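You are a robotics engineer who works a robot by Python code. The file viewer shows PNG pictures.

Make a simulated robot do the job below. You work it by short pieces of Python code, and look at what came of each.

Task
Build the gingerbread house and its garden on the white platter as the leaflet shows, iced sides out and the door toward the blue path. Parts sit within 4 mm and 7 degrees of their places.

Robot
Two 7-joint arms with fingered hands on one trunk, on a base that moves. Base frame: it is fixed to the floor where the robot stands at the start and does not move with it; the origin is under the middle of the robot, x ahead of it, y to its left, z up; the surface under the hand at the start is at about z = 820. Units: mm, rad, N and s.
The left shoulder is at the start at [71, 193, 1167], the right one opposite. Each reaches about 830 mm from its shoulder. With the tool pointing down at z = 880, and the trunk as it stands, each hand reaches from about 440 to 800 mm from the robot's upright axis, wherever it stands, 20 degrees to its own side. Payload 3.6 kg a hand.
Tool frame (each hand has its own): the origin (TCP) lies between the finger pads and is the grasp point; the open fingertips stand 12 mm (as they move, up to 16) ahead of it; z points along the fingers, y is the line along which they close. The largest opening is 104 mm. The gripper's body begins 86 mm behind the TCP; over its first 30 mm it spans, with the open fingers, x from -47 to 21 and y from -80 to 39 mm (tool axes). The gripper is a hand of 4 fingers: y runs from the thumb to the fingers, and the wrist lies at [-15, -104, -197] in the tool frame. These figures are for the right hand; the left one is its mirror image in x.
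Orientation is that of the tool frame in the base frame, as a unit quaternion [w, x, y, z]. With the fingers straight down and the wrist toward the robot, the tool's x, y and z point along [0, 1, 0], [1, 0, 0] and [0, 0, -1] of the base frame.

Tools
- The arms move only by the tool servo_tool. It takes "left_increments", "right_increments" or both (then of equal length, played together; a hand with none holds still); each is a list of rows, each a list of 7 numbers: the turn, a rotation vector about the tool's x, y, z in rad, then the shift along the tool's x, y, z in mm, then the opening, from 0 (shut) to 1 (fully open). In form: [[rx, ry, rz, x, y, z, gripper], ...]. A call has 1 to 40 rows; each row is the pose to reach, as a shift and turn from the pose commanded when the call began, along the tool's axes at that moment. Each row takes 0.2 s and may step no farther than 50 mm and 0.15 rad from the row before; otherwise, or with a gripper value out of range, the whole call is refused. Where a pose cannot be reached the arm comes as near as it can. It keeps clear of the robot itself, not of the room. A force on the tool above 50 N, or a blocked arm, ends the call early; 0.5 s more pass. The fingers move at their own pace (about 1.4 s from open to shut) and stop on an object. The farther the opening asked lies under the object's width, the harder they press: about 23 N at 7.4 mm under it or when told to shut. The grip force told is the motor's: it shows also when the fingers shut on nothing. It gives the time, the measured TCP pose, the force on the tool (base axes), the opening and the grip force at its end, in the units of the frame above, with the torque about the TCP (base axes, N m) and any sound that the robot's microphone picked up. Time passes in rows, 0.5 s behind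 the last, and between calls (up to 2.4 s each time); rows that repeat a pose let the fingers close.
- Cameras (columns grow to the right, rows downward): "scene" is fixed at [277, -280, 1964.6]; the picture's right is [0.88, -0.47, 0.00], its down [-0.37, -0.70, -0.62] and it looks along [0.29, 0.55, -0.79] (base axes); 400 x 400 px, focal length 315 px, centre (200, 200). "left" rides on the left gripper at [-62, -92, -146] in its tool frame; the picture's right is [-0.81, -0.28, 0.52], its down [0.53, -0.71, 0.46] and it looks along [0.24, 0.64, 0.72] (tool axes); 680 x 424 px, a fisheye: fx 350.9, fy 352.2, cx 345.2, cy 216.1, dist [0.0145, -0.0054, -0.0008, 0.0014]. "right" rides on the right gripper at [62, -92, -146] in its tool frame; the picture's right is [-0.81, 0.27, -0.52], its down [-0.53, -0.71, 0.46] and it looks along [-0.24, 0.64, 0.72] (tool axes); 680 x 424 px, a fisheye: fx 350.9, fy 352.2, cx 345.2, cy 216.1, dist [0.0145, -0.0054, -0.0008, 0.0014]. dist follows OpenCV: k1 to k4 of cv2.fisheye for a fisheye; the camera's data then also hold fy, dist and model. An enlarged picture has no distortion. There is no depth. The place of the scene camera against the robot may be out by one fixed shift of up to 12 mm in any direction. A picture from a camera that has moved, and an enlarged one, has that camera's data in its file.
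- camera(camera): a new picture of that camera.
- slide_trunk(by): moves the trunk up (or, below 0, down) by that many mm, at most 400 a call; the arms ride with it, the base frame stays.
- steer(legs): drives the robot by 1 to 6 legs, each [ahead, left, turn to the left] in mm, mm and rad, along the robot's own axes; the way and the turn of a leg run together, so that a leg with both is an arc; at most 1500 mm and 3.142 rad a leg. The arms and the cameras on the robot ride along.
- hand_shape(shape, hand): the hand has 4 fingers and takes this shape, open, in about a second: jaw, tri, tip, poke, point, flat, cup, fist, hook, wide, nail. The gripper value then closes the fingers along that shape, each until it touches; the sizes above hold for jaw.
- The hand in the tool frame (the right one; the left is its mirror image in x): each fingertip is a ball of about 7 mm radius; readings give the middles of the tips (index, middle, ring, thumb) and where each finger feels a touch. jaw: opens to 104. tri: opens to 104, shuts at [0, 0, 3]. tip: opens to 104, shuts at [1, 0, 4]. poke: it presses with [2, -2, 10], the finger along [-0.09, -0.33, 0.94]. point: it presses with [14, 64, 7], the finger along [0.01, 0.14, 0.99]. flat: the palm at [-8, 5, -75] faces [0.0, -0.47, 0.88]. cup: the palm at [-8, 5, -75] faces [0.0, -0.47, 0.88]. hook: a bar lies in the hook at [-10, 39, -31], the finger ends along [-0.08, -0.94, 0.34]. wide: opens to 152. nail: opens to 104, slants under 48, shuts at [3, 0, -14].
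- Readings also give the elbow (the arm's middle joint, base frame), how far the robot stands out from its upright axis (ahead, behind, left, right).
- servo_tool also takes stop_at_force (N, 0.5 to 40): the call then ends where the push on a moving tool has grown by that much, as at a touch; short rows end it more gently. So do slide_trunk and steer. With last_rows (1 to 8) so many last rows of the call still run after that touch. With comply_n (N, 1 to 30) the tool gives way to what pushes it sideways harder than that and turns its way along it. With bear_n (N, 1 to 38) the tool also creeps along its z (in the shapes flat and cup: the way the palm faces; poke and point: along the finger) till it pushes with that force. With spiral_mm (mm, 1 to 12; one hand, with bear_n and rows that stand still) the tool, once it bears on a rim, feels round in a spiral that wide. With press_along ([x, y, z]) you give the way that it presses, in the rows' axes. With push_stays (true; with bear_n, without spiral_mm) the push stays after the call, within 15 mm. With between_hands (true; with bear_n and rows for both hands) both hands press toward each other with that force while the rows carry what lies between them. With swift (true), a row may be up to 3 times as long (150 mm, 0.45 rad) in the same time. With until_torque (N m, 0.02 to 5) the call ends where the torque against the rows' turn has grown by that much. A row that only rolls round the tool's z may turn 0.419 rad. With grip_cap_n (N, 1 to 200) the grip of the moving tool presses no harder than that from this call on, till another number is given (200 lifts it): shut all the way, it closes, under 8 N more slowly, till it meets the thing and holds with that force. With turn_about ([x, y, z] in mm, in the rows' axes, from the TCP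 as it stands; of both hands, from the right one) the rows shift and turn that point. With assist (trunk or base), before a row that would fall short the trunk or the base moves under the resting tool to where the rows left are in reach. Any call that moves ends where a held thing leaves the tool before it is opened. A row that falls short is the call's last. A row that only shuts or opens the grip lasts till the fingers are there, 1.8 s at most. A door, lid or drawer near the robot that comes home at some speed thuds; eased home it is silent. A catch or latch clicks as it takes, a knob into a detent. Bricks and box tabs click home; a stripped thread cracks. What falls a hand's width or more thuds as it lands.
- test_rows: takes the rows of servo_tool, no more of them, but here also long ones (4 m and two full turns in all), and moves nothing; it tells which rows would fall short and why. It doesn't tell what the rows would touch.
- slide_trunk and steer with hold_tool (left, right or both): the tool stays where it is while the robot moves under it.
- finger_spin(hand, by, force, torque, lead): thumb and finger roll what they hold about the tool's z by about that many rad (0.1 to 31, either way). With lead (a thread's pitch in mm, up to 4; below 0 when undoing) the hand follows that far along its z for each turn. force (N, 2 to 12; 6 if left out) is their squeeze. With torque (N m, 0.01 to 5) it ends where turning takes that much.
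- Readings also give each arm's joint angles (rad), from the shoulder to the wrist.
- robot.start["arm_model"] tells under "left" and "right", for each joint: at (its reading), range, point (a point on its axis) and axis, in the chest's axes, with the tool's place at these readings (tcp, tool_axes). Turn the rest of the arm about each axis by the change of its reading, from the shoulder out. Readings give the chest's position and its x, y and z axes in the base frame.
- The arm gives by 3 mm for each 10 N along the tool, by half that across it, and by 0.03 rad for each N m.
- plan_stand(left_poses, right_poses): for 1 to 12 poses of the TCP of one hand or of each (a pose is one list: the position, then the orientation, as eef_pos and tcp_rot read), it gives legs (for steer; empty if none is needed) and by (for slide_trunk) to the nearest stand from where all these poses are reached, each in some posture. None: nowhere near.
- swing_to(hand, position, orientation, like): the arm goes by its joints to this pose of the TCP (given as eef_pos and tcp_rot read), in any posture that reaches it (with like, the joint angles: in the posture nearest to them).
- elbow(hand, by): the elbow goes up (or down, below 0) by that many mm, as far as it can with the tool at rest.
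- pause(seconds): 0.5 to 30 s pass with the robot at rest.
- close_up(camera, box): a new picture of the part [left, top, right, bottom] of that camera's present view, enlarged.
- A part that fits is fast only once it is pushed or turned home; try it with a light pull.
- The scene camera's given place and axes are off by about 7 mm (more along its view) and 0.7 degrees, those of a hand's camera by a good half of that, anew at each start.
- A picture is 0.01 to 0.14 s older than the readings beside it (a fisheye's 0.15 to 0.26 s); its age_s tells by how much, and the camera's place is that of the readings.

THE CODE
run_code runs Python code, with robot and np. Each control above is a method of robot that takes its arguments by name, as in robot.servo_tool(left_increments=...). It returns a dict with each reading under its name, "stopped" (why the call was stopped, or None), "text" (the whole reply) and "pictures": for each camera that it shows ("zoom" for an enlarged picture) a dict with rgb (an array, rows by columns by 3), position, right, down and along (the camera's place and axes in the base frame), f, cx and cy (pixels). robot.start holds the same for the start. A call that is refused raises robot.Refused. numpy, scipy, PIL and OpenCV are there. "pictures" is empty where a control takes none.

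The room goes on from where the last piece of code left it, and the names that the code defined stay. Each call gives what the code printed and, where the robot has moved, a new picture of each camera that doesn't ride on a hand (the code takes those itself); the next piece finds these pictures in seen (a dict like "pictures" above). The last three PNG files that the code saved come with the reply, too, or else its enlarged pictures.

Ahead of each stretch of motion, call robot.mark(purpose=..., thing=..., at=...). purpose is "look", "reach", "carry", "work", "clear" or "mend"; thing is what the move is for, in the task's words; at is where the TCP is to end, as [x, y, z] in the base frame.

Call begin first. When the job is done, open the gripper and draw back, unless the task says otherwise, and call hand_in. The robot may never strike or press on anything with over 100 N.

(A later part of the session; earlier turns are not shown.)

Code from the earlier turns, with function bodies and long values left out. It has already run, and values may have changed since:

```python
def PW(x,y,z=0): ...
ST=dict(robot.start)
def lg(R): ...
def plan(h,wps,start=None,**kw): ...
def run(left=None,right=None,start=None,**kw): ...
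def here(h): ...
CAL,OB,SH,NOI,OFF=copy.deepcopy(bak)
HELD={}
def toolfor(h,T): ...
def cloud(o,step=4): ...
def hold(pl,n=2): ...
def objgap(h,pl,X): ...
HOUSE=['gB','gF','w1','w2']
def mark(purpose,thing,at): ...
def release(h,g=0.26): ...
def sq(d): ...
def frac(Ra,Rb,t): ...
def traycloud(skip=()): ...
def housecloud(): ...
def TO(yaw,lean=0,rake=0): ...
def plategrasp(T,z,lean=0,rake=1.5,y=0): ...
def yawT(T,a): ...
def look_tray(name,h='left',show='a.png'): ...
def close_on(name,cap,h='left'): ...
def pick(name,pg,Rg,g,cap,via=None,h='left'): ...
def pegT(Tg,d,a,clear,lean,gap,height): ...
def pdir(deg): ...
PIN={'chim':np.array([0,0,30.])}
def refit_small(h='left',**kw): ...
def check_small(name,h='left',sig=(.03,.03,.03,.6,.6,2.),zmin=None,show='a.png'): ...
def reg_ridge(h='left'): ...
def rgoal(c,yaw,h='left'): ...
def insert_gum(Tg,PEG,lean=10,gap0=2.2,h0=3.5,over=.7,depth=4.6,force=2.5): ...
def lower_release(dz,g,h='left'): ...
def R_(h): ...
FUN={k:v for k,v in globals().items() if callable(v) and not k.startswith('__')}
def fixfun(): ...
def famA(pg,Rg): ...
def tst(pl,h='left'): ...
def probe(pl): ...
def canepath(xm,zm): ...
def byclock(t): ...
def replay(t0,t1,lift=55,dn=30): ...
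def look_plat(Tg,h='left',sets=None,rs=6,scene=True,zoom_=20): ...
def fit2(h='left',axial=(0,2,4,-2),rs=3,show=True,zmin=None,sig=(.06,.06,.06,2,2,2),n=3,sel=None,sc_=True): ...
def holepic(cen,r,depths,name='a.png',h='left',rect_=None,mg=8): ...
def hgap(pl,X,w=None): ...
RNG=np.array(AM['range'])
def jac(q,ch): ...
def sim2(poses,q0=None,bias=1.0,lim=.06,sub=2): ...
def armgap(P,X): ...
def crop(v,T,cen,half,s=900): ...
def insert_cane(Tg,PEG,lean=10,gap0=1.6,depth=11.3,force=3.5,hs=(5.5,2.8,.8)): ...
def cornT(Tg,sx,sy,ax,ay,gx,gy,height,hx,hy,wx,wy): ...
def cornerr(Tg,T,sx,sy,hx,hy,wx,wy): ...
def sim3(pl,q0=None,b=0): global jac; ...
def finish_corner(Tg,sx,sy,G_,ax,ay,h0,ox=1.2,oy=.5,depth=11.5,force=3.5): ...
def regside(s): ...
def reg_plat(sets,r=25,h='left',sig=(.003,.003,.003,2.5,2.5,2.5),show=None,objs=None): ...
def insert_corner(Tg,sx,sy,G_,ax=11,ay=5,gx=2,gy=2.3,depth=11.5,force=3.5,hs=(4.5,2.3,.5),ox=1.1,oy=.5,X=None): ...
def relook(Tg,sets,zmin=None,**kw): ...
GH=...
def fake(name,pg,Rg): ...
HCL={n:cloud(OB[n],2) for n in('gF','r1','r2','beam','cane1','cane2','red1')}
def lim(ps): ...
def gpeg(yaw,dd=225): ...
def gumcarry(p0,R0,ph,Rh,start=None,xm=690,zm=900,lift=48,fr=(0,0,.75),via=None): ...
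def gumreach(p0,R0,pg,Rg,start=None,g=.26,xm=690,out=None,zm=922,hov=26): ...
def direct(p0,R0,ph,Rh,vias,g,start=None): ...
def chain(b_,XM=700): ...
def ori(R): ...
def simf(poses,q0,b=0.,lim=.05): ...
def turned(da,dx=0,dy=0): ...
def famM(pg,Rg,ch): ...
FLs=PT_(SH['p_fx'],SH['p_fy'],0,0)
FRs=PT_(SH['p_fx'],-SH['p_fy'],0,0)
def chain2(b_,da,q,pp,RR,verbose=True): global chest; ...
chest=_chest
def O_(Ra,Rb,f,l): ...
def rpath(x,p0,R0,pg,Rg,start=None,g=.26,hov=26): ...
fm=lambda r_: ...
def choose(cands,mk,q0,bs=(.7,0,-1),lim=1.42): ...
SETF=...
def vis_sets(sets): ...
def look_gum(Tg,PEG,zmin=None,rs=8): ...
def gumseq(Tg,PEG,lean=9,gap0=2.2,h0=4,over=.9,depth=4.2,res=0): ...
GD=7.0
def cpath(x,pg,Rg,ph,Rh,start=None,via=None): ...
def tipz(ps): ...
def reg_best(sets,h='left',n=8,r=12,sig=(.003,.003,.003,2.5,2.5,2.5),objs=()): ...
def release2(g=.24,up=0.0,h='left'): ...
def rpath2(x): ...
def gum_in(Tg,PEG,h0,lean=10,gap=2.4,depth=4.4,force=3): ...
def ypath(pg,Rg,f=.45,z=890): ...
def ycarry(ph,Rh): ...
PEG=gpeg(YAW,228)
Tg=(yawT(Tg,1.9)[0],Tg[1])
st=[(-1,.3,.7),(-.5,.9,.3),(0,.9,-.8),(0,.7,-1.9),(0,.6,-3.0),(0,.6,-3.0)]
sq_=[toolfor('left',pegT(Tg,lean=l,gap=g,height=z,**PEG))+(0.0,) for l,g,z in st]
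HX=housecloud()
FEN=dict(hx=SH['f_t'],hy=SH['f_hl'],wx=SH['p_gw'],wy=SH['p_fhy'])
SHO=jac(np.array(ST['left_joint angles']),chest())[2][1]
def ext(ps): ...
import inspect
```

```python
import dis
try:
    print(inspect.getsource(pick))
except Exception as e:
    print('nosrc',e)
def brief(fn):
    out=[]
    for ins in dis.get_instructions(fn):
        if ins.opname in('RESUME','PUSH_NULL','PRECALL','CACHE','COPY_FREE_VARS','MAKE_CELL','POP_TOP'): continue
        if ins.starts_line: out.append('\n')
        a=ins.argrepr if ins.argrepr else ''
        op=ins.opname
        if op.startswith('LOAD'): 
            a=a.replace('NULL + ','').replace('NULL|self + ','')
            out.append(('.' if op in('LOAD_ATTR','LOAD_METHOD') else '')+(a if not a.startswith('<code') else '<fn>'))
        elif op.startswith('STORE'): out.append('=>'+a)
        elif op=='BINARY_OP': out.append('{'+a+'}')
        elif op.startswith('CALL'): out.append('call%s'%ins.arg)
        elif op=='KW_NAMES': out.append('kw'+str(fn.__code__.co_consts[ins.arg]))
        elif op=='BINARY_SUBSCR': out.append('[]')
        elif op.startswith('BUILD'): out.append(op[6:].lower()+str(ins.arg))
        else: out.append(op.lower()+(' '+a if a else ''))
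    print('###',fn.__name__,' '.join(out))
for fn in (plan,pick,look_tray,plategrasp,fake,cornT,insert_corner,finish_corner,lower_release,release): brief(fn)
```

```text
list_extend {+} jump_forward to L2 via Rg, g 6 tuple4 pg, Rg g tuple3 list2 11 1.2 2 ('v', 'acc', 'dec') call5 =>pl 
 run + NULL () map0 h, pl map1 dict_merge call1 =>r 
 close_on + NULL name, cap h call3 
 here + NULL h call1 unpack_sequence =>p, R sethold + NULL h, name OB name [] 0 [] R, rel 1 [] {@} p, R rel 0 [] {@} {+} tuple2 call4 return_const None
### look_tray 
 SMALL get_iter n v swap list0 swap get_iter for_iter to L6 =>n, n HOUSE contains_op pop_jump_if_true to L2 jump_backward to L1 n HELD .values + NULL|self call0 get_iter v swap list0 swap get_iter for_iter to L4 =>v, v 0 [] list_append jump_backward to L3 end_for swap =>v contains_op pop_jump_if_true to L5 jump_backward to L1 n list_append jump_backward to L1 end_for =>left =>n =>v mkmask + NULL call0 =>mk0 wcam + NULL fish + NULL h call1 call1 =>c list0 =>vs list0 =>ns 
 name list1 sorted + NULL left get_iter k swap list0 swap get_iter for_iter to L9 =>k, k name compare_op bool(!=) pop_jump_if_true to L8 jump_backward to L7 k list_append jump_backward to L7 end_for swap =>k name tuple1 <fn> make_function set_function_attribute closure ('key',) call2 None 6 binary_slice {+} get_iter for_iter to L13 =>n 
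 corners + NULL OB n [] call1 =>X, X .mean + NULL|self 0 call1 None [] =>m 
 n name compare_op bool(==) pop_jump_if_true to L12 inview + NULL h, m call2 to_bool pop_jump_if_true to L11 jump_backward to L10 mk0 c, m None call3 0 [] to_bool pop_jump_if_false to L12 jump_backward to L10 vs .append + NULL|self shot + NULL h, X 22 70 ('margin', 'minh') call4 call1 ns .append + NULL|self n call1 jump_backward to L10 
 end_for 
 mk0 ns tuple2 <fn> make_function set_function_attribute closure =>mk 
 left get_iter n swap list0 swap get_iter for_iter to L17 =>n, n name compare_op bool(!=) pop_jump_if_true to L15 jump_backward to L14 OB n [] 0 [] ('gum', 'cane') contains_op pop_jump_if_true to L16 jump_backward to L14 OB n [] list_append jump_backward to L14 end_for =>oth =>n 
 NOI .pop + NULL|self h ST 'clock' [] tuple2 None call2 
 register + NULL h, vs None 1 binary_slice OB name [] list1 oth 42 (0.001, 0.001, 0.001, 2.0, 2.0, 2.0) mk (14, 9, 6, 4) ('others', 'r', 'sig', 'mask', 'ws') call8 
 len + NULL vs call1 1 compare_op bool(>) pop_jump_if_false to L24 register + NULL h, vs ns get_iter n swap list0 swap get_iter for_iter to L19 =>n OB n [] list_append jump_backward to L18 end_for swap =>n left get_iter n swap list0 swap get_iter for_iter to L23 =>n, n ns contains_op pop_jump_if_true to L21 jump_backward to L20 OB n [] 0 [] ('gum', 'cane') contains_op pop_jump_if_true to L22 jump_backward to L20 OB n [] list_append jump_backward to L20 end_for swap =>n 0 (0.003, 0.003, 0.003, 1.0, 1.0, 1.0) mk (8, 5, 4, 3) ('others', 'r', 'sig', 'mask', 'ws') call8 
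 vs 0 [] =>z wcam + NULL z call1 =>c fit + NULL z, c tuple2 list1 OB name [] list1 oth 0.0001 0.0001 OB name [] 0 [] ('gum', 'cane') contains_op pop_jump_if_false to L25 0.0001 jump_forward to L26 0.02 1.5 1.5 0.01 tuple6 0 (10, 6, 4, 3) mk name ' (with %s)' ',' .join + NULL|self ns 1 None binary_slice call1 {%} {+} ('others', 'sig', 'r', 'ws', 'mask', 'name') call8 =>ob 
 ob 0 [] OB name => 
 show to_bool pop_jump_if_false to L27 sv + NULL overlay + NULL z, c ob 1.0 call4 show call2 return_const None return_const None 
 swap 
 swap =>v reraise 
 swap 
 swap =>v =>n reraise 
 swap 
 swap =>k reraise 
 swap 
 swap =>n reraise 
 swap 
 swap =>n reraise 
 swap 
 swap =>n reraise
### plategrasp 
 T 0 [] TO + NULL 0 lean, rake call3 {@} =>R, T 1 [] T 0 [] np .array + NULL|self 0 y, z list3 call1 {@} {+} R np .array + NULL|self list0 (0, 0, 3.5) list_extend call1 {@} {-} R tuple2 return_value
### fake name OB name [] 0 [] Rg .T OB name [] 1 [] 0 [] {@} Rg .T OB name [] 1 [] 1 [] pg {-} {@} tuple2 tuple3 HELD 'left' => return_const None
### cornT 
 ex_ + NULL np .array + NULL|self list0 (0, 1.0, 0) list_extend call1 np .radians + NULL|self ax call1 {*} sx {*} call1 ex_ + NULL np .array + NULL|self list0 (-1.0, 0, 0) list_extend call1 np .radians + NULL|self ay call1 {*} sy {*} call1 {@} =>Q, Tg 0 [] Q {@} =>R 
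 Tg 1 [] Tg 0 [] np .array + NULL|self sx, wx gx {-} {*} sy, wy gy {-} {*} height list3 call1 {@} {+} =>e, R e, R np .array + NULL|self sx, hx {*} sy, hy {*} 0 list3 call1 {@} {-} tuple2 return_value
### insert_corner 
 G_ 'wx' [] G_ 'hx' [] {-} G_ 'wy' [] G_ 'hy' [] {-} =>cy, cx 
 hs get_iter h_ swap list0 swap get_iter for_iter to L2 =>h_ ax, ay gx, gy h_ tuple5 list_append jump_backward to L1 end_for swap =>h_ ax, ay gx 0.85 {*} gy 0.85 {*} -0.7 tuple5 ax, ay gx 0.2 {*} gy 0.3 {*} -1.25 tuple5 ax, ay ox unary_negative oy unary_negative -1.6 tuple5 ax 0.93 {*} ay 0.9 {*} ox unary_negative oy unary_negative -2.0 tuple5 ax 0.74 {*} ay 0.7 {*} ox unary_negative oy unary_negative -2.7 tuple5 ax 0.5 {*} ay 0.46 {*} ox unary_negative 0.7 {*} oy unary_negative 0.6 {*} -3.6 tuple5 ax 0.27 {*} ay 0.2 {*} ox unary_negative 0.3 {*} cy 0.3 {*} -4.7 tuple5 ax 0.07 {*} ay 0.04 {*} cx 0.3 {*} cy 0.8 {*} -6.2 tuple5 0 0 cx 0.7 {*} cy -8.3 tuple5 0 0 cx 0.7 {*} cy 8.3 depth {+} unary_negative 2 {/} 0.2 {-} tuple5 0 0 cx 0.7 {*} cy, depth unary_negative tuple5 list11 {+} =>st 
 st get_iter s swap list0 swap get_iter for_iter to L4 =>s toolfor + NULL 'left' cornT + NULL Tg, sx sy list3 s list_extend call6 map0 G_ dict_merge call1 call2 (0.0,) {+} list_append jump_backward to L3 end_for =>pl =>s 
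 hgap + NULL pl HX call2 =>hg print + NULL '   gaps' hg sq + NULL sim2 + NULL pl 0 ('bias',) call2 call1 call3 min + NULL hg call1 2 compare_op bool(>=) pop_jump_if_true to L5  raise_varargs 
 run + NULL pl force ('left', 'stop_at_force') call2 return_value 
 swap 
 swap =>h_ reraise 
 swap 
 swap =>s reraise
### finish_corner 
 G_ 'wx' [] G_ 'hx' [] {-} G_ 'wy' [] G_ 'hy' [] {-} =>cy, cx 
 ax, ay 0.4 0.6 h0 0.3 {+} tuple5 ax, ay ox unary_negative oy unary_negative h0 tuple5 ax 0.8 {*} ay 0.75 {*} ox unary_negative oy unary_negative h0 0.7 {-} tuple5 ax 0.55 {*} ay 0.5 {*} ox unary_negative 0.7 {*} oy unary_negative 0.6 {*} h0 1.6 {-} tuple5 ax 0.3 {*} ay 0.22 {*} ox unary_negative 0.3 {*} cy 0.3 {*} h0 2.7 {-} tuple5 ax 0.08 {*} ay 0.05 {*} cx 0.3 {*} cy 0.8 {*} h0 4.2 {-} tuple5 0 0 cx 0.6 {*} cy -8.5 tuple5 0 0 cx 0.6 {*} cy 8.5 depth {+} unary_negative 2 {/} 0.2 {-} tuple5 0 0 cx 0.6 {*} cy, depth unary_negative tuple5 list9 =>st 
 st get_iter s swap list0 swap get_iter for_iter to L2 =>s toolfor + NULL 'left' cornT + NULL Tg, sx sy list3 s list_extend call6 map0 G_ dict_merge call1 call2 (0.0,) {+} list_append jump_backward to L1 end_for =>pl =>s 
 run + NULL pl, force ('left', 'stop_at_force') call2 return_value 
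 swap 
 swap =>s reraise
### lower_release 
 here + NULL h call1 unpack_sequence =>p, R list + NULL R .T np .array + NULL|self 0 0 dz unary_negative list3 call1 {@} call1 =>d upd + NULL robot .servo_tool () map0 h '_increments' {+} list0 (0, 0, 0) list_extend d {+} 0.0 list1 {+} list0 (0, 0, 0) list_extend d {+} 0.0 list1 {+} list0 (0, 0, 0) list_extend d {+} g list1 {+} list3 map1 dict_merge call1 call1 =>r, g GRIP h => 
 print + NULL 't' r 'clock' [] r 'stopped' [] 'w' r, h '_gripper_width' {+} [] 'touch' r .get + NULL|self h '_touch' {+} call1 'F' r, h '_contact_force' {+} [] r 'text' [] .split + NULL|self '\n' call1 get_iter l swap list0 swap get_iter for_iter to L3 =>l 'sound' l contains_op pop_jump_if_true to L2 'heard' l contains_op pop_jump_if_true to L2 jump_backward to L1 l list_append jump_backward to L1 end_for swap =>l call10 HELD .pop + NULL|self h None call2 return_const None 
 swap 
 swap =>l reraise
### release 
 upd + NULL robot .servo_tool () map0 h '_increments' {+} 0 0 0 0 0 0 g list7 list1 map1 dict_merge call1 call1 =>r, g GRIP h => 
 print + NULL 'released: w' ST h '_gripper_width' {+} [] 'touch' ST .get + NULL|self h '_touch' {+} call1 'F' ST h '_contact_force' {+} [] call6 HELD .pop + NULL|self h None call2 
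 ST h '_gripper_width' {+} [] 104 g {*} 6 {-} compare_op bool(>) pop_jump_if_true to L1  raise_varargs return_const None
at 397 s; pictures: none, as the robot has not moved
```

```python
for fn in (plan,pick,close_on,relook,choose,simf,sim2,sq,cpath,rpath,hgap,TO,O_,tst,run,refit_small): brief(fn)
```

```text
=>g_ dq n np .sign + NULL|self g_ call1 {*} min + NULL 0.03 bias, sub {/} max + NULL abs + NULL g_ call1 1e-06 call2 {/} call2 {*} {-} =>dq 
 RNG None None slice2 0 tuple2 [] lim {+} q {-} =>lo RNG None None slice2 1 tuple2 [] lim {-} q {-} =>hi dq lo 1e-09 {-} compare_op < dq hi 1e-09 {+} compare_op > {|} fixed unary_invert {&} =>bad 
 bad .any + NULL|self call0 to_bool pop_jump_if_true to L8 jump_forward to L10 
 fixed bad {|=} =>fixed np .where + NULL|self fixed np .clip + NULL|self dq lo hi call3 0 call3 =>dq0 extended_arg jump_backward to L6 
 end_for 
 q np .clip + NULL|self dq -0.3 0.3 call3 {+} =>q extended_arg jump_backward to L5 
 end_for extended_arg jump_backward to L4 
 end_for 
 jac + NULL q, ch call2 unpack_sequence =>p =>R =>P =>J =>ez ps 0 [] ps 1 [] tuple2 =>prev, o .append + NULL|self np .linalg .norm + NULL|self p ps 0 [] {-} call1 0 marg + NULL 'left' q call2 np .abs + NULL|self q, q_ {-} call1 .max + NULL|self call0 camgap + NULL 'left' q call2 abs + NULL q 5 [] call1 P (3, 2) [] np .linalg .norm + NULL|self P 5 [] P 1 [] {-} call1 tuple8 call1 QQ .append + NULL|self q .copy + NULL|self call0 call1 PP .append + NULL|self P call1 extended_arg jump_backward to L3 
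 end_for 
 np .array + NULL|self o call1 =>o 
 dict + NULL q round + NULL o None None slice2 0 tuple2 [] .max + NULL|self call0 1 call2 round + NULL o None None slice2 2 tuple2 [] .min + NULL|self call0 2 call2 round + NULL o None None slice2 3 tuple2 [] .max + NULL|self call0 2 call2 round + NULL o None None slice2 4 tuple2 [] .min + NULL|self call0 call1 round + NULL o None None slice2 5 tuple2 [] .min + NULL|self call0 2 call2 round + NULL o None None slice2 6 tuple2 [] .min + NULL|self call0 call1 round + NULL o None None slice2 7 tuple2 [] .min + NULL|self call0 call1 round + NULL o None None slice2 7 tuple2 [] .max + NULL|self call0 call1 tuple2 PP, QQ ('q', 'err', 'marg', 'step', 'cam', 'q6', 'elb', 'ext', 'P', 'Q') call10 return_value
### sq ' ' .join + NULL|self <fn> make_function d .items + NULL|self call0 get_iter call0 call1 return_value
### cpath 
 x unpack_sequence =>x3, z3 =>f2, f3 =>f4, l2 =>l3, l4 
 pg list0 (0, 0, 20) list_extend {+} Rg 0 5 tuple4 pg list0 (0, 10, 48) list_extend {+} Rg 0 22 tuple4 np .array + NULL|self 0.5 pg 0 [] x3 {+} {*} 45 max + NULL 908 0.5 z3 900 {+} {*} call2 list3 call1 O_ + NULL Rg, Rh f2, l2 call4 0 60 tuple4 np .array + NULL|self x3 270 z3 list3 call1 O_ + NULL Rg, Rh f3, l3 call4 0 90 tuple4 via pop_jump_if_not_none to L1 PW + NULL -150 -105 78 call3 jump_forward to L2 via O_ + NULL Rg, Rh f4, l4 call4 0 60 tuple4 ph list0 (0, 0, 30) list_extend {+} pdir + NULL 0 call1 16 {*} {-} Rh 0 22 tuple4 ph, Rh 0 tuple3 list7 =>w 
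 hold + NULL plan + NULL 'left' w, start 42 0.12 2.5 3 ('start', 'v', 'w', 'acc', 'dec') call7 call1 return_value
### rpath 
 x unpack_sequence =>x3, z3 =>f4, f3 =>f2, l4 =>l3, l2 
 p0 list0 (0, 0, 32) list_extend {+} pdir + NULL 0 call1 14 {*} {-} R0, g 10 tuple4 PW + NULL -150 -95 84 call3 O_ + NULL R0, Rg f4, l4 call4 g 50 tuple4 np .array + NULL|self x3 280 z3 list3 call1 O_ + NULL R0, Rg f3, l3 call4 g 80 tuple4 np .array + NULL|self 0.5 x3, pg 0 [] {+} {*} 50 max + NULL 915 0.5 z3 910 {+} {*} call2 list3 call1 O_ + NULL R0, Rg f2, l2 call4 g 90 tuple4 pg list0 (0, 10, 62) list_extend {+} Rg, g 30 tuple4 pg 0 0 hov list3 {+} Rg, g tuple3 list6 =>w 
 hold + NULL plan + NULL 'left' w start 45 0.12 2 3 ('start', 'v', 'w', 'acc', 'dec') call7 call1 return_value
### hgap 
 list0 =>out 
 pl get_iter for_iter to L6 =>ps 
 near + NULL X, ps 0 [] 300 call3 =>Y, out .append + NULL|self len + NULL Y call1 to_bool pop_jump_if_false to L4 round + NULL capcloud + NULL tipcaps + NULL ps 0 [] ps 1 [] w pop_jump_if_not_none to L2 max + NULL 6 104 ps 2 [] {*} call2 jump_forward to L3 w call3 Y call2 0 [] call1 jump_forward to L5 99 call1 jump_backward to L1 
 end_for 
 out return_value
### TO down + NULL yaw, lean rake unary_negative call3 return_value
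### O_ frac + NULL Ra, Rb f call3 ex_ + NULL np .array + NULL|self list0 (0, 1.0, 0) list_extend call1 np .radians + NULL|self l call1 {*} call1 {@} return_value
### tst robot .test_rows () map0 h '_increments' {+} rows + NULL h, pl call2 map1 dict_merge call1 'text' [] .split + NULL|self '\n' call1 0 [] return_value
### run 
 'left' left tuple2 'right' right tuple2 tuple2 get_iter h v swap map0 swap get_iter for_iter to L3 unpack_sequence =>h, v v pop_jump_if_not_none to L2 jump_backward to L1 h, v map_add jump_backward to L1 end_for =>pl =>h =>v max + NULL <fn> make_function pl .values + NULL|self call0 get_iter call0 call1 =>n map0 =>a 
 n 40 compare_op bool(<=) pop_jump_if_true to L4  n call0 raise_varargs 
 pl .items + NULL|self call0 get_iter for_iter to L8 unpack_sequence =>h, ps rows + NULL h list + NULL ps call1 ps -1 [] list1 n len + NULL ps call1 {-} {*} {+} start pop_jump_if_not_none to L6 None jump_forward to L7 start .get + NULL|self h call1 call3 a, h '_increments' {+} => jump_backward to L5 end_for 
 upd + NULL robot .servo_tool () map0 a dict_merge kw dict_merge call1 call1 =>r 
 pl .items + NULL|self call0 get_iter for_iter to L10 unpack_sequence =>h, ps float + NULL np .clip + NULL|self ps -1 [] 2 [] 0 1 call3 call1 GRIP h => jump_backward to L9 end_for 
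 ('clock', 'left_', 'right_', 'trunk travel', 'robot x', 'stands out', 'chest ') =>std 
 r 'text' [] .split + NULL|self '\n' call1 get_iter l swap list0 swap get_iter for_iter to L13 =>l, l .startswith + NULL|self std call1 to_bool pop_jump_if_false to L12 'touch' l contains_op pop_jump_if_true to L12 'mean' l contains_op pop_jump_if_true to L12 jump_backward to L11 l list_append jump_backward to L11 end_for =>extra =>l 
 print + NULL 't' ST 'clock' [] 'rows' n 'stopped:' r 'stopped' [] ' | ' .join + NULL|self extra call1 call7 
 pl get_iter for_iter to L15 =>h 
 brief + NULL h call1 here + NULL h call1 unpack_sequence =>p, R print + NULL '   off target' p, pl h [] -1 [] 0 [] {-} np .degrees + NULL|self lg + NULL R, pl h [] -1 [] 1 [] .T {@} call1 call1 call3 jump_backward to L14 
 end_for 
 r return_value 
 swap 
 swap =>v =>h reraise 
 swap 
 swap =>l reraise
### refit_small 
 kw .pop + NULL|self 'show' 'a.png' call2 =>show _refit_small + NULL h tuple1 'show' None map1 kw dict_merge call1 HELD h [] unpack_sequence =>name, kind unpack_sequence =>Rl, tl Rl PIN name [] {@} tl {+} =>c ST .get + NULL|self h '_touch' {+} call1 =>tc, c MNT h [] {-} =>r, r np .linalg .norm + NULL|self r call1 {/=} =>r 
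 tc None is_op copy to_bool pop_jump_if_false to L1 tc 3 [] None is_op copy to_bool pop_jump_if_false to L1 tc 0 [] None is_op copy to_bool pop_jump_if_false to L1 tc 1 [] None is_op =>ok 
 r 2 [] 0.7 {/} 1.0 list2 =>A 3.5 c 2 [] {-} 0.7 {/} 0 list2 =>b None =>y0 
 ok to_bool extended_arg pop_jump_if_false to L6 
 np .array + NULL|self tc 0 [] tc 1 [] list2 call1 =>f np .array + NULL|self tc 3 [] call1 =>t 
 kind ('gum', 'cane') contains_op pop_jump_if_false to L4 
 kind 'gum' compare_op bool(==) pop_jump_if_false to L2 SH 'u_r0' [] jump_forward to L3 SH 'n_r' [] =>rad f None None slice2 1 tuple2 [] .mean + NULL|self call0 np .sqrt + NULL|self max + NULL 1 rad 2 {**} f (0, 0) [] f (1, 0) [] {-} 2 {/} 2 {**} {-} call2 call1 {-} t 1 [] {+} rad {+} 2 {/} 0.9 {+} =>y0 jump_forward to L5 
 f None None slice2 1 tuple2 [] .mean + NULL|self call0 t 1 [] {+} 2 {/} 0.9 {+} =>y0 
 A .append + NULL|self r 1 [] 0.7 {/} call1 b .append + NULL|self y0, c 1 [] {-} 0.7 {/} call1 
 np .array + NULL|self A call1 =>A, A np .array + NULL|self b call1 {@} A, A {@} {/} =>dl name, kind Rl, tl dl r {*} {+} tuple2 tuple3 HELD h => print + NULL '   pinch centre in tool' c 'touch y' y0 copy to_bool pop_jump_if_false to L7 round + NULL y0 2 call2 '-> shift along view %.2f' dl {%} call5 
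 heldT + NULL h call1 =>T 
 show to_bool pop_jump_if_false to L8 shot + NULL h corners + NULL kind T tuple2 call1 26 55 ('margin', 'minh') call4 =>z sv + NULL overlay + NULL z wcam + NULL z call1 kind T tuple2 list1 1.3 call4 show call2 
 T return_value
at 397 s; pictures: none, as the robot has not moved
```

```python
disb=brief
try:
    fixfun()
except Exception as e: print('err',e)
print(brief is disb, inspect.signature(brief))
for fn in (fixfun,plan,pick,close_on,relook): disb(fn)
```

```text
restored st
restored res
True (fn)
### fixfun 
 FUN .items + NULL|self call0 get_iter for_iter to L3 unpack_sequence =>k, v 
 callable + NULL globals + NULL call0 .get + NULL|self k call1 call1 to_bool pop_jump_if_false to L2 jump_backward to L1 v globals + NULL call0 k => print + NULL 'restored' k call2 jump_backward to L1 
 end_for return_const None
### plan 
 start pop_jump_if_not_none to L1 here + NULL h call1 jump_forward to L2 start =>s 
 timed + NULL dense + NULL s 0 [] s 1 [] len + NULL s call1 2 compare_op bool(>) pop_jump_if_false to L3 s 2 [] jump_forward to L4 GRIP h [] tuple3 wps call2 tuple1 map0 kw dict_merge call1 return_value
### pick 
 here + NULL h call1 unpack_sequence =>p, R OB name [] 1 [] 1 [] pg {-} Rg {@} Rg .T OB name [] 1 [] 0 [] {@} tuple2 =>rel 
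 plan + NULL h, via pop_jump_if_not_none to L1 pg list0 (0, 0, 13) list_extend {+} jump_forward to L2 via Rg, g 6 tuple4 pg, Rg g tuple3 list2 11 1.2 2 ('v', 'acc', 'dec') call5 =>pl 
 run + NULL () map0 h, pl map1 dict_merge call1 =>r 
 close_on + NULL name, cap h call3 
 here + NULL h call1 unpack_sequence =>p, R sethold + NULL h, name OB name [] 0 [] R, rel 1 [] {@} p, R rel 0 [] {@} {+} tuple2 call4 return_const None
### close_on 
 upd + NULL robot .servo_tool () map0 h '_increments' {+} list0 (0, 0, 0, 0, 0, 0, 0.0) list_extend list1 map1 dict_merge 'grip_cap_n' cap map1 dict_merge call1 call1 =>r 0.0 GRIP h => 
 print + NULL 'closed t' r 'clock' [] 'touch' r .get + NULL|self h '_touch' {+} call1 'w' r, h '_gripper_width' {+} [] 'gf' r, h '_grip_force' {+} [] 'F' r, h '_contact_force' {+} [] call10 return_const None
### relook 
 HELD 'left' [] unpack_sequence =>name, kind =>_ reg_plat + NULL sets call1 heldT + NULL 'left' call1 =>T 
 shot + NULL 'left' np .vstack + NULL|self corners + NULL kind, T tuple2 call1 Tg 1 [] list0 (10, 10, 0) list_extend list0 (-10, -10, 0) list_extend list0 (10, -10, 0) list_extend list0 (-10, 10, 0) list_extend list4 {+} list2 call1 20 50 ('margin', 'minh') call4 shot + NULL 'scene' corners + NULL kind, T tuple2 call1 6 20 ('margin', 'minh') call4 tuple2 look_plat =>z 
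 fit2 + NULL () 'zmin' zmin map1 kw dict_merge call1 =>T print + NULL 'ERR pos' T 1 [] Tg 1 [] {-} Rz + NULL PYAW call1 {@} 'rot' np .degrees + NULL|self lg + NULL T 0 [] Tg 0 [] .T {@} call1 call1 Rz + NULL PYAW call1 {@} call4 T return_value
at 397 s; pictures: none, as the robot has not moved
```

```python
print('brief' in FUN)
if 'brief' in FUN: brief=FUN['brief']
else:
    def brief(h):
        p,R=here(h); print('  ',h,p,'w',ST[h+'_gripper_width'],'F',ST[h+'_contact_force'],'touch',ST.get(h+'_touch'))
brief('left')
for fn in (choose,simf,sim3,lim,ext,tipz,objgap,traycloud,armgap): disb(fn)
print(list(ST.keys()))
```

```text
True
left pos [546.73 530.02 851.01] F [-0.1, 0.0, 3.3] T [0.04, 0.0, 0.02] w 27.6 gf 0.1 q [-0.34  0.47  1.38  1.81  1.56 -1.5  -0.97] elb [215.0, 528.1, 976.8]
### choose 
 cands get_iter for_iter to L9 =>x 
 mk x call1 =>pl, bs get_iter b swap list0 swap get_iter for_iter to L3 =>b simf + NULL pl, q0 b call3 list_append jump_backward to L2 end_for =>rs =>b all + NULL lim tuple1 <fn> make_function set_function_attribute closure rs get_iter call0 call1 =>ok print + NULL '   ' x list2 rs get_iter r_ swap list0 swap get_iter for_iter to L5 =>r_ fm + NULL r_ call1 list_append jump_backward to L4 end_for swap =>r_ list_extend ok to_bool pop_jump_if_false to L6 'OK' jump_forward to L7 '' list_append call6 call0 
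 ok to_bool pop_jump_if_true to L8 jump_backward to L1 pl swap return_value 
 end_for return_const None 
 swap 
 swap =>b reraise 
 swap 
 swap =>r_ reraise
### simf 
 np .array + NULL|self q0 float call2 =>q CH =>ch 0 =>mx 9 =>mg 0 =>er 0 =>stp 9000000000.0 =>lowz 
 poses get_iter extended_arg for_iter to L6 =>ps 
 q .copy + NULL|self call0 =>q_ 
 range + NULL 3 call1 get_iter extended_arg for_iter to L5 =>it 
 jac + NULL q, ch call2 unpack_sequence =>p, R =>P =>J =>ez np .r_ ps 0 [] p {-} 300 {/} lg + NULL ps 1 [] R .T {@} call1 tuple2 [] =>e 
 it 0 compare_op bool(==) pop_jump_if_false to L3 e 0.5 {*} =>e 
 np .linalg .inv + NULL|self J J .T {@} 0.0001 np .eye + NULL|self 6 call1 {*} {+} call1 =>JJ J .T JJ e {@} {@} =>dq 
 it 0 compare_op bool(==) pop_jump_if_false to L4 b to_bool pop_jump_if_false to L4 
 ez J .T JJ J ez {@} {@} {@} {-} =>n np .linalg .norm + NULL|self n call1 =>g_ dq n max + NULL g_ 1e-09 call2 {/} np .sign + NULL|self b call1 {*} min + NULL 0.06 abs + NULL b call1 max + NULL g_ 1e-06 call2 {/} call2 {*} {-} =>dq 
 q np .clip + NULL|self dq -0.4 0.4 call3 {+} =>q extended_arg jump_backward to L2 
 end_for 
 max + NULL mx, q 1 [] call2 =>mx min + NULL mg, q RNG None None slice2 0 tuple2 [] {-} .min + NULL|self call0 RNG None None slice2 1 tuple2 [] q {-} .min + NULL|self call0 call3 =>mg max + NULL stp np .abs + NULL|self q, q_ {-} call1 .max + NULL|self call0 call2 =>stp min + NULL lowz P (3, 2) [] call2 =>lowz extended_arg jump_backward to L1 
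 end_for 
 q, mx mg, stp P (3, 2) [] tuple5 return_value
### sim3 
 b 0 compare_op bool(>=) pop_jump_if_false to L1 sim2 + NULL pl, q0 b ('q0', 'bias') call3 return_value 
 jac =>j0 
 j0 tuple1 <fn> make_function set_function_attribute closure =>j1 
 j1 =>jac 
 sim2 + NULL pl, q0 b unary_negative ('q0', 'bias') call3 
 j0 =>jac return_value 
 push_exc_info 
 j0 =>jac reraise 
 copy pop_except reraise
### lim 
 tipcaps + NULL ps 0 [] ps 1 [] max + NULL 6 104 ps 2 [] {*} call2 call3 =>C_ HCL .items + NULL|self call0 get_iter n X swap map0 swap get_iter for_iter to L2 unpack_sequence =>n, X n capcloud + NULL C_, X call2 0 [] map_add jump_backward to L1 end_for =>v =>n =>X min + NULL v, v .get ('key',) call2 =>n '%s %.0f' n, v n [] tuple2 {%} return_value 
 swap 
 swap =>X =>n reraise
### ext round + NULL np .linalg .norm + NULL|self ps 0 [] ps 1 [] np .array + NULL|self list0 (15, -104, -197.0) list_extend call1 {@} {+} SHO {-} call1 call1 return_value
### tipz 
 np .array + NULL|self ST 'left_fingertips' [] call1 list0 (0, 1, 3) list_extend [] =>F round + NULL float + NULL F, ps 1 [] .T {@} ps 0 [] {+} None None slice2 2 tuple2 [] .min + NULL|self call0 8 {-} PO 2 [] {-} call1 1 call2 return_value
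### objgap 
 cKDTree + NULL X call1 =>tr, pl get_iter ps swap list0 swap get_iter for_iter to L2 =>ps round + NULL float + NULL tr .query + NULL|self cloud + NULL HELD h [] 1 [] heldT + NULL h, ps call2 tuple2 8 call2 call1 0 [] .min + NULL|self call0 call1 call1 list_append jump_backward to L1 end_for swap =>ps return_value 
 swap 
 swap =>ps reraise
### traycloud np .vstack + NULL|self HOLD RIM BASK list3 SMALL get_iter n swap list0 swap get_iter for_iter to L4 =>n, n skip contains_op pop_jump_if_true to L2 jump_backward to L1 n HOUSE contains_op pop_jump_if_true to L3 jump_backward to L1 cloud + NULL OB n [] 2.5 call2 list_append jump_backward to L1 end_for swap =>n {+} call1 return_value 
 swap 
 swap =>n reraise
### armgap 
 round + NULL capcloud + NULL P 1 [] P 3 [] 60 tuple3 P 3 [] P 5 [] 55 tuple3 list2 X call2 0 [] call1 return_value
['stopped', 'text', 'clock', 'left_eef_pos', 'left_tcp_rot', 'left_contact_force', 'left_ft_torque', 'left_gripper_width', 'left_grip_force', 'left_shape', 'left_fingertips', 'left_joint angles', 'left_elbow', 'right_eef_pos', 'right_tcp_rot', 'right_contact_force', 'right_ft_torque', 'right_gripper_width', 'right_grip_force', 'right_shape', 'right_fingertips', 'right_joint angles', 'right_elbow', 'trunk travel left (down, up)', 'robot x, y, heading', 'stands out', 'chest position', 'chest axes', 'pictures', 'arm_model', "right joints allow a turn about the tool's z of", "left joints allow a turn about the tool's z of", 'left_mean force', 'right_mean force', 'stopped in row 12 (left hand)', 'stopped in row 10 (left hand)', 'right hand out of reach, approached as far as the arm can', 'stopped in row 8 (left hand)', 'stopped in row 7 (left hand)', 'stopped in row 4 (left hand)', 'stopped in row 9 (left hand)', 'left_touch']
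at 397 s; pictures: none, as the robot has not moved
```

```python
import itertools, time
CH=chest()
q0=np.array(ST['left_joint angles'])
p0,R0=here('left')
print(RNG)
PIN['fence1']=np.array([0,0,24.]);PIN['fence2']=np.array([0,0,24.])
HX=housecloud()
def reachF(x,pg,Rg,start=None,g=0.26,hov=36):
    s=start or here('left'); p0,R0=s[0],s[1]
    x3,z3,f4,f3,l4,l3=x
    w=[(p0+[0,0,32]-pdir(0)*8,R0,g,10),(PW(-135,-95,84),O_(R0,Rg,f4,l4),g,50),(np.array([x3,280,z3]),O_(R0,Rg,f3,l3),g,80),(pg+[0,45,70],Rg,g,50),(pg+[0,0,hov],Rg,g)]
    return hold(plan('left',w,start=start,v=45,w=0.12,acc=2,dec=3))
for L in (0,-8):
    pg,Rg=plategrasp(OB['fence1'][1],24,L,4)
    print('L',L,pg,ext((pg,Rg)))
    for x in [(660,915,.35,.75,0,0),(700,915,.35,.75,0,0),(620,915,.35,.75,0,0),(700,915,.35,.75,-10,-10),(700,915,.35,.75,10,10)]:
        pl=reachF(x,pg,Rg)
        print(x,len(pl),[fm(simf(pl,q0,b)) for b in (0.7,0,-1)],min(ext(ps) for ps in pl),min(hgap(pl,HX)))
```

```text
[[-1.15  2.97]
 [-0.4   2.57]
 [-2.57  2.57]
 [ 0.03  2.51]
 [-2.86  2.86]
 [-2.01  2.01]
 [-3.    3.  ]]
L 0 [622.3   40.9  850.29] 347
(660, 915, 0.35, 0.75, 0, 0) 18 ['(q1 1.08 mq2 1.06 mg -0.07 ez 944)', '(q1 1.12 mq2 1.13 mg -0.06 ez 955)', '(q1 1.19 mq2 1.27 mg -0.04 ez 972)'] 268 5
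(700, 915, 0.35, 0.75, 0, 0) 18 ['(q1 1.09 mq2 1.12 mg -0.06 ez 948)', '(q1 1.14 mq2 1.19 mg -0.05 ez 959)', '(q1 1.20 mq2 1.29 mg -0.04 ez 976)'] 287 5
(620, 915, 0.35, 0.75, 0, 0) 18 ['(q1 1.06 mq2 0.99 mg -0.07 ez 939)', '(q1 1.10 mq2 1.06 mg -0.07 ez 950)', '(q1 1.16 mq2 1.17 mg -0.05 ez 965)'] 238 5
(700, 915, 0.35, 0.75, -10, -10) 19 ['(q1 1.12 mq2 1.15 mg -0.06 ez 954)', '(q1 1.16 mq2 1.24 mg -0.04 ez 965)', '(q1 1.18 mq2 1.25 mg -0.04 ez 971)'] 284 5
(700, 915, 0.35, 0.75, 10, 10) 19 ['(q1 1.04 mq2 1.05 mg -0.08 ez 933)', '(q1 1.08 mq2 1.12 mg -0.07 ez 944)', '(q1 1.14 mq2 1.24 mg -0.06 ez 960)'] 279 5
L -8 [622.27  41.38 850.26] 330
(660, 915, 0.35, 0.75, 0, 0) 18 ['(q1 0.96 mq2 0.98 mg 0.05 ez 931)', '(q1 1.00 mq2 1.05 mg 0.06 ez 943)', '(q1 1.06 mq2 1.16 mg 0.07 ez 958)'] 263 5
(700, 915, 0.35, 0.75, 0, 0) 18 ['(q1 0.98 mq2 1.04 mg 0.05 ez 936)', '(q1 1.02 mq2 1.12 mg 0.06 ez 948)', '(q1 1.07 mq2 1.24 mg 0.08 ez 963)'] 277 5
(620, 915, 0.35, 0.75, 0, 0) 18 ['(q1 0.95 mq2 0.92 mg -0.01 ez 925)', '(q1 0.98 mq2 0.98 mg -0.01 ez 936)', '(q1 1.03 mq2 1.08 mg -0.01 ez 952)'] 240 5
(700, 915, 0.35, 0.75, -10, -10) 19 ['(q1 0.99 mq2 1.03 mg 0.06 ez 940)', '(q1 1.03 mq2 1.11 mg 0.07 ez 952)', '(q1 1.09 mq2 1.24 mg 0.09 ez 968)'] 275 5
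(700, 915, 0.35, 0.75, 10, 10) 19 ['(q1 0.94 mq2 1.00 mg 0.04 ez 924)', '(q1 0.98 mq2 1.07 mg 0.05 ez 936)', '(q1 1.04 mq2 1.18 mg 0.06 ez 953)'] 280 5
at 397 s; pictures: none, as the robot has not moved
```

```python
def slotT(S): return (S[0],S[1]-np.array([0,0,12.]))
for L in (-6,-10,-14,-17):
    pg,Rg=plategrasp(OB['fence1'][1],24,L,4)
    pl=reachF((690,915,.35,.75,0,0),pg,Rg)+[(pg,Rg,.26)]
    d=sim2(pl,q0,0); print('L',L,sq(d))
    print('    ',[fm(simf(pl,q0,b)) for b in (0.7,0,-1)])
    for nm,S in (('L',FLs),('R',FRs)):
        ps=plategrasp(slotT(S),24,L,4)
        print('    slot',nm,ps[0],'ext',ext(ps),lim(ps+(0.0,)),lim(ps+(0.2,)),'tipz',tipz(ps))
print(SH)
```

```text
L -6 q [ 1.06  0.74 -0.78  2.16  0.21 -1.84  1.53] err 0.0 marg 0.06 step 0.35 cam 56 q6 1.36 elb 960 ext (277, 413)
     ['(q1 0.93 mq2 1.05 mg 0.02 ez 929)', '(q1 0.98 mq2 1.13 mg 0.03 ez 940)', '(q1 1.04 mq2 1.25 mg 0.05 ez 956)']
    slot L [509.52 643.34 852.89] ext 398 cane2 14 cane2 10 tipz 3.1
    slot R [567.15 461.83 852.89] ext 276 cane1 15 cane1 11 tipz 3.1
L -10 q [ 0.91  0.68 -0.62  2.19  0.13 -1.79  1.45] err 0.0 marg 0.09 step 0.31 cam 56 q6 1.34 elb 934 ext (272, 413)
     ['(q1 0.87 mq2 1.00 mg 0.08 ez 923)', '(q1 0.91 mq2 1.07 mg 0.09 ez 934)', '(q1 0.97 mq2 1.18 mg 0.11 ez 951)']
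    slot L [509.45 643.57 852.86] ext 409 cane2 14 cane2 10 tipz 3.1
    slot R [567.08 462.06 852.86] ext 283 cane1 15 cane1 11 tipz 3.1
L -14 q [ 0.84  0.68 -0.55  2.22  0.11 -1.72  1.46] err 0.0 marg 0.1 step 0.3 cam 56 q6 1.32 elb 927 ext (269, 413)
     ['(q1 0.80 mq2 0.94 mg 0.10 ez 915)', '(q1 0.84 mq2 1.00 mg 0.10 ez 928)', '(q1 0.90 mq2 1.10 mg 0.10 ez 945)']
    slot L [509.37 643.8  852.81] ext 420 cane2 15 cane2 10 tipz 2.7
    slot R [567.   462.29 852.81] ext 291 cane1 15 cane1 10 tipz 2.7
L -17 q [ 0.78  0.67 -0.49  2.24  0.1  -1.67  1.46] err 0.0 marg 0.09 step 0.28 cam 56 q6 1.31 elb 921 ext (267, 413)
     ['(q1 0.74 mq2 0.90 mg 0.09 ez 909)', '(q1 0.78 mq2 0.96 mg 0.09 ez 922)', '(q1 0.84 mq2 1.04 mg 0.09 ez 939)']
    slot L [509.32 643.97 852.76] ext 429 cane2 15 cane2 11 tipz 2.2
    slot R [566.95 462.46 852.76] ext 297 cane1 14 cane1 10 tipz 2.2
{'p_back': 75.23770539335888, 'p_front': -165.4317829540443, 'p_hw': 160.46470794005324, 'p_gx': 60.14456851445297, 'p_gy': 56.140260516981094, 'p_gw': 4.416626763145678, 'p_tx': 5.0129867082349655, 'p_ty': 122.31259206470675, 'p_thy': 10.452878676620236, 'p_cx': -80.2070819657528, 'p_cy': 90.24694031212282, 'p_cr': 6.392452215139644, 'p_dx1': -100.27477751977284, 'p_dx2': -140.3595648202829, 'p_dy': 26.083419767295066, 'p_dr': 9.485140454190978, 'p_fx': -143.34475028591064, 'p_fy': 95.22117598002929, 'p_fhy': 40.5131245720579, 'p_b0': -67.01150104068013, 'p_b1': -162.3808984055308, 'p_bw': 11.060539848530512, 't': 4.019297409632414, 'g_hw': 59.6864010437888, 'g_rise': 47.84613542503915, 'g_tw': 11.981081353159585, 'g_hb': 65.6, 'tab_w': 6.738496914298442, 'tab_h': 11.154369521272832, 'tab_c': 2.7542367402759265, 'tab_s': 33.76811795225671, 'tab_t': 4.0, 'i_w': 55.206976226913135, 'i_e': -2.9490271223935363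, 'i_t': 42.25272351455279, 'i_tw': 9.98469174819512, 'i_b': -50.6, 'i_h': 1.2535841646626764, 'w_hl': 54.83935889816912, 'w_h': 64.2, 'wi_y': 26.035595286461835, 'wi_z': -29.618883431420418, 'wi_hy': 13.342255461700832, 'wi_hz': 13.32258448253714, 'r_hl': 78.04904420942222, 'r_h': 84.0, 'r_t': 3.494636149429963, 'r_hy': 60.134057199370226, 'r_hz': 31.47387521169241, 'r_a': 4.9523078268001255, 'r_b': 7.756245994357639, 'b_hl': 78.05629221396251, 'b_hw': 12.247376366893937, 'b_h': 13.532389370711934, 'b_s': 60.104381058928354, 'b_sa': 4.609051197922028, 'b_sb': 7.627877387955527, 'b_p': 26.0290612374807, 'b_pw': 9.618147624828902, 'r_p': 20.05387553429055, 'r_z0': 12.004333553229273, 'r_dz': 19.057721911793845, 'w_s': np.float64(47.56883339171479), 'f_hl': 39.43794259547939, 'f_hb': 27.277572313257377, 'f_w': 5.908318954072065, 'f_p': 16.99224619477394, 'f_hs': 37.590262654884825, 'f_ha': 42.92781237795197, 'f_t': 3.8884193237184372, 't_w0': 9.683057483158446, 't_z0': 20.7017517202948, 't_z1': 42.81551646364369, 't_z2': 62.82124193984473, 't_z3': 86.12257243984456, 't_w1': 27.58564413776987, 't_u1': 10.867722716845236, 't_w2': 21.551061399087917, 't_u2': 6.804597846311398, 't_w3': 15.477980426975789, 't_u3': 0.48688130152268727, 't_t': 3.919650851373746, 'c_a': 8.675430114458264, 'c_h': 39.065236008712965, 'u_r0': 8.95, 'u_r1': 8.9, 'u_z1': 15.126113569876932, 'u_r2': 6.980122193366192, 'u_h': 20.363708572181103, 'n_r': 5.95, 'n_h': 69.92004917769039, 'n_c': 1.0}
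at 397 s; pictures: none, as the robot has not moved
```

```python
pg,Rg=plategrasp(OB['fence1'][1],24,-10,4)
TX=traycloud(skip=('fence1',))
pl=reachF((690,915,.35,.75,0,0),pg,Rg,g=0.26)
print('house gaps',hgap(pl,HX)); print('tray gaps',hgap(pl+[(pg,Rg,.26),(pg,Rg,0.0)],TX), 'fence gap',hgap(pl,cloud(OB['fence1'],2.5)))
d=sim2(pl+[(pg,Rg,.26)],q0,0.7); print(sq(d)); print([armgap(P,np.vstack([TX,HX])) for P in d['P']][::2], [np.round(P[3]) for P in d['P']][::4])
print(tst(pl))
for ps in pl: print(ps[0],round(ps[2],2))
```

```text
house gaps [5, 21, 28, 29, 52, 78, 107, 134, 169, 209, 249, 99, 99, 99, 99, 99, 99, 99]
tray gaps [196, 194, 179, 160, 131, 103, 82, 73, 72, 72, 73, 70, 53, 43, 37, 35, 35, 35, 9, 5] fence gap [99, 99, 99, 99, 99, 99, 258, 225, 189, 149, 108, 74, 45, 29, 20, 16, 16, 16]
q [ 0.87  0.63 -0.56  2.19  0.08 -1.8   1.39] err 0.0 marg 0.08 step 0.28 cam 56 q6 1.36 elb 922 ext (272, 413)
[106, 128, 138, 148, 147, 117, 98, 53, 48, 45] [array([214., 530., 980.]), array([249., 532., 974.]), array([378., 515., 981.]), array([485., 392., 956.]), array([483., 336., 932.])]
every row is in reach
[544.07 529.17 862.14] 0.25
[544.34 518.46 888.55] 0.26
[558.51 493.74 903.49] 0.26
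[576.46 463.23 915.83] 0.26
[599.31 425.83 920.02] 0.26
[622.6  388.37 918.78] 0.26
[645.9  350.91 917.47] 0.26
[665.28 311.39 916.43] 0.26
[673.57 268.21 916.1 ] 0.26
[669.35 224.42 916.58] 0.26
[655.85 182.44 917.64] 0.26
[641.27 140.8  918.77] 0.26
[628.61  98.85 915.38] 0.26
[623.15  65.39 902.29] 0.26
[622.27  47.15 890.49] 0.26
[622.26  41.51 886.24] 0.26
[622.26  41.51 886.24] 0.26
[622.26  41.51 886.24] 0.26
at 397 s; pictures: scene
```

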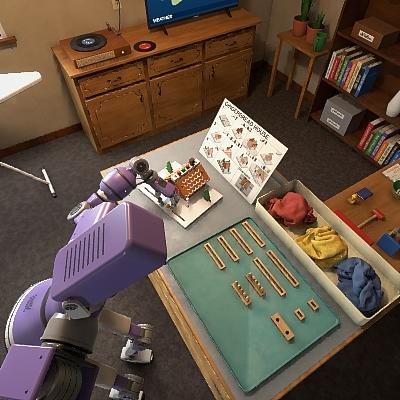

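```python
mark('reach','fence',pg)
run(pl)
look_tray('fence1')
print(OB['fence1'])
```

```text
t 400.6 rows 18 stopped: None left_mean force: [0.13, 0.08, 0.0] | right_mean force: [-0.2, 0.05, 0.07] | left joints allow a turn about the tool's z of: [4.712, -0.175]
left pos [622.59  40.48 883.59] F [0.2, 0.3, -0.5] T [0.03, -0.01, -0.01] w 26.6 gf 0.0 q [ 0.96  0.63 -0.55  2.24  0.15 -1.91  1.37] elb [485.3, 335.3, 935.3]
   off target [ 0.33 -1.02 -2.65] [ 0.36  0.24 -0.09]
register left n 160 inl 0.68 hand is off its reading by [-0.23 -0.27  0.83] [ 0.01  0.   -0.01]
fit fence1 (with ) n 157 of 165 med 0.61 inl 0.69 rot [-0.   -0.    0.22] t [-0.06  0.01 -0.  ] sd [0.01 0.01 0.27] [0.11 0.05 0.01]
('fence', (array([[ 1.  , -0.06, -0.  ],
       [ 0.06,  1.  ,  0.  ],
       [ 0.  , -0.  ,  1.  ]]), array([622.48,  40.92, 822.8 ])))
at 401 s; pictures: scene, a.png
```

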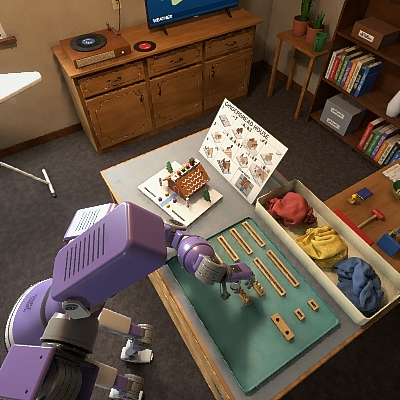

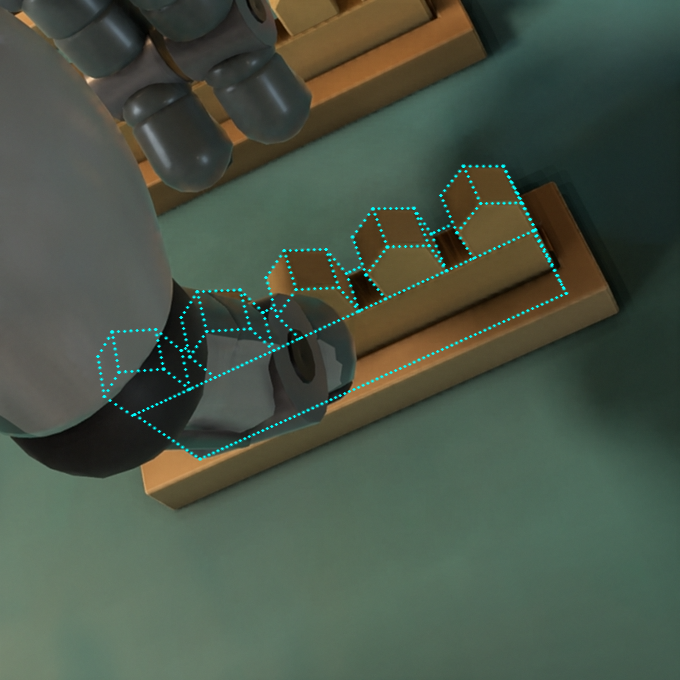

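```python
pg,Rg=plategrasp(OB['fence1'][1],24,-10,4)
pick('fence1',pg,Rg,0.26,11)
T=refit_small(zmin=836)
print(T, np.degrees(lg(T[0]@OB['fence1'][1][0].T)))
```

```text
t 401.9 rows 5 stopped: None left joints allow a turn about the tool's z of: [4.712, -0.175]
left pos [623.18  43.52 851.64] F [0.0, -0.1, 0.4] T [-0.03, -0.01, 0.02] w 26.6 gf 0.0 q [ 0.88  0.64 -0.57  2.2   0.09 -1.8   1.41] elb [471.2, 348.7, 924.7]
   off target [0.98 2.01 1.41] [-0.08 -0.22  0.19]
closed t 403.6 touch [[-9.7, 2.9, 4.3], [9.4, 2.8, 3.7], None, [0.4, -5.8, 2.9]] w 2.7 gf 10.6 F [1.4, 0.1, -0.2]
fit held fence1 n 164 of 172 med 0.53 inl 0.74 rot [0.19 0.18 0.2 ] t [-0.11  0.04  0.08] sd [0.46 0.73 0.44] [0.34 0.15 0.45]
   axis in tool [-0.16  0.08 -0.98] pinch point off [ 0.1  -1.26 -0.31] turned by [ 0.36 -0.63 -0.65] tilt 0.8
   pinch centre in tool [ 0.1  -1.26  3.19] touch y -0.58 -> shift along view 0.42
(array([[ 1.  , -0.08,  0.  ],
       [ 0.08,  1.  ,  0.01],
       [-0.  , -0.01,  1.  ]]), array([622.61,  42.87, 824.2 ])) [-0.78  0.17  0.73]
at 404 s; pictures: scene, a.png
```

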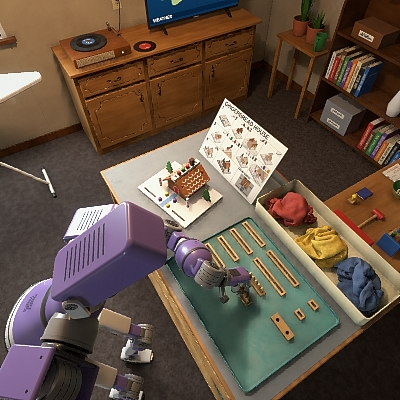

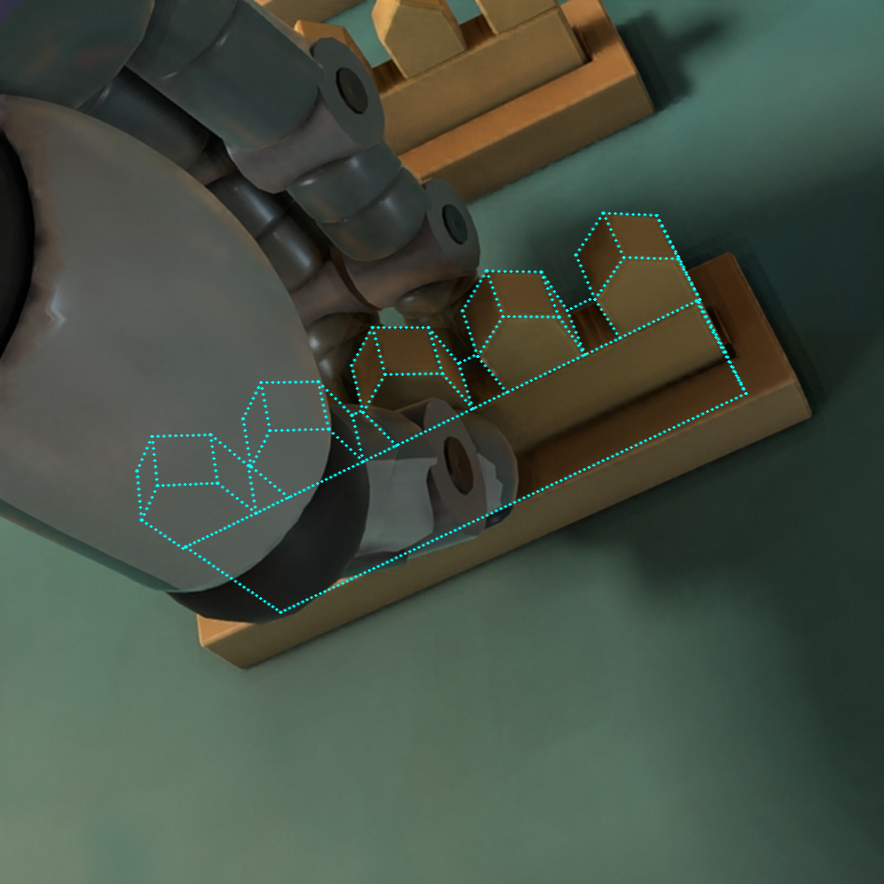

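```python
Tg=FLs; AX,AY=8,1.5
ph,Rh=toolfor('left',cornT(Tg,-1,-1,AX,AY,2,2.3,7,**FEN))
print(ph,ext((ph,Rh)),lim((ph,Rh,0.)))
p1,R1=here('left'); q0=np.array(ST['left_joint angles']); CH=chest()
up=OB['fence1'][1][0][:,2]
def carryF(x3,z3,xv):
    w=[(p1+up*19,R1,0,5),(p1+[0,14,52],R1,0,24),(np.array([x3,270,z3]),frac(R1,Rh,.3),0,100),(PW(xv,-90,82),frac(R1,Rh,.55),0,70),(PW(-150,62,72),frac(R1,Rh,.95),0,30),(ph+[0,0,16],Rh,0,8),(ph,Rh,0)]
    return hold(plan('left',w,v=42,w=0.12,acc=2.5,dec=3))
TX=traycloud(skip=('fence1',))
for a in [(690,918,-135),(700,918,-125)]:
    pl=carryF(*a)
    print(a,len(pl),[fm(simf(pl,q0,b)) for b in (0.7,0,-1)],[ext(ps) for ps in pl])
    print(hgap(pl,HX),objgap('left',pl,HX),objgap('left',pl,TX),sep='\n')
    d=sim2(pl,q0,0.7);print(sq(d),min(armgap(P,np.vstack([TX,HX])) for P in d['P']))
```

```text
[507.92 643.32 873.42] 389 cane2 27
(690, 918, -135) 22 ['(q1 -0.46 mq2 1.01 mg 0.05 ez 983)', '(q1 -0.52 mq2 1.05 mg 0.05 ez 999)', '(q1 -0.61 mq2 1.10 mg 0.05 ez 1022)'] [322, 311, 294, 284, 279, 278, 277, 274, 269, 262, 258, 259, 267, 281, 300, 322, 348, 375, 388, 389, 389, 389]
[99, 99, 99, 99, 99, 233, 195, 158, 127, 103, 75, 48, 32, 27, 23, 29, 40, 33, 28, 27, 27, 27]
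[383, 378, 350, 310, 270, 231, 192, 156, 125, 91, 55, 31, 37, 39, 36, 33, 29, 22, 23, 22, 22, 22]
[1, 23, 44, 36, 43, 52, 54, 56, 57, 58, 72, 99, 130, 164, 199, 236, 273, 301, 310, 310, 310, 310]
q [-0.47  0.15  1.52  1.94  1.3  -0.98 -0.18] err 1.0 marg 0.06 step 0.26 cam 93 q6 0.98 elb 927 ext (258, 389) 48
(700, 918, -125) 22 ['(q1 -0.44 mq2 1.02 mg 0.09 ez 979)', '(q1 -0.51 mq2 1.05 mg 0.09 ez 995)', '(q1 -0.60 mq2 1.11 mg 0.09 ez 1017)'] [322, 311, 295, 286, 283, 284, 285, 283, 278, 272, 267, 268, 275, 287, 304, 324, 348, 375, 388, 389, 389, 389]
[99, 99, 99, 99, 99, 232, 194, 157, 124, 98, 74, 45, 25, 21, 17, 26, 39, 33, 28, 27, 27, 27]
[383, 378, 349, 309, 269, 229, 190, 153, 120, 91, 53, 23, 28, 39, 36, 33, 29, 22, 23, 22, 22, 22]
[1, 23, 44, 33, 41, 52, 54, 56, 57, 58, 73, 100, 131, 165, 200, 236, 273, 301, 310, 310, 310, 310]
q [-0.44  0.15  1.54  1.94  1.29 -1.01 -0.19] err 0.0 marg 0.09 step 0.25 cam 93 q6 1.0 elb 927 ext (266, 389) 48
at 404 s; pictures: none, as the robot has not moved
```

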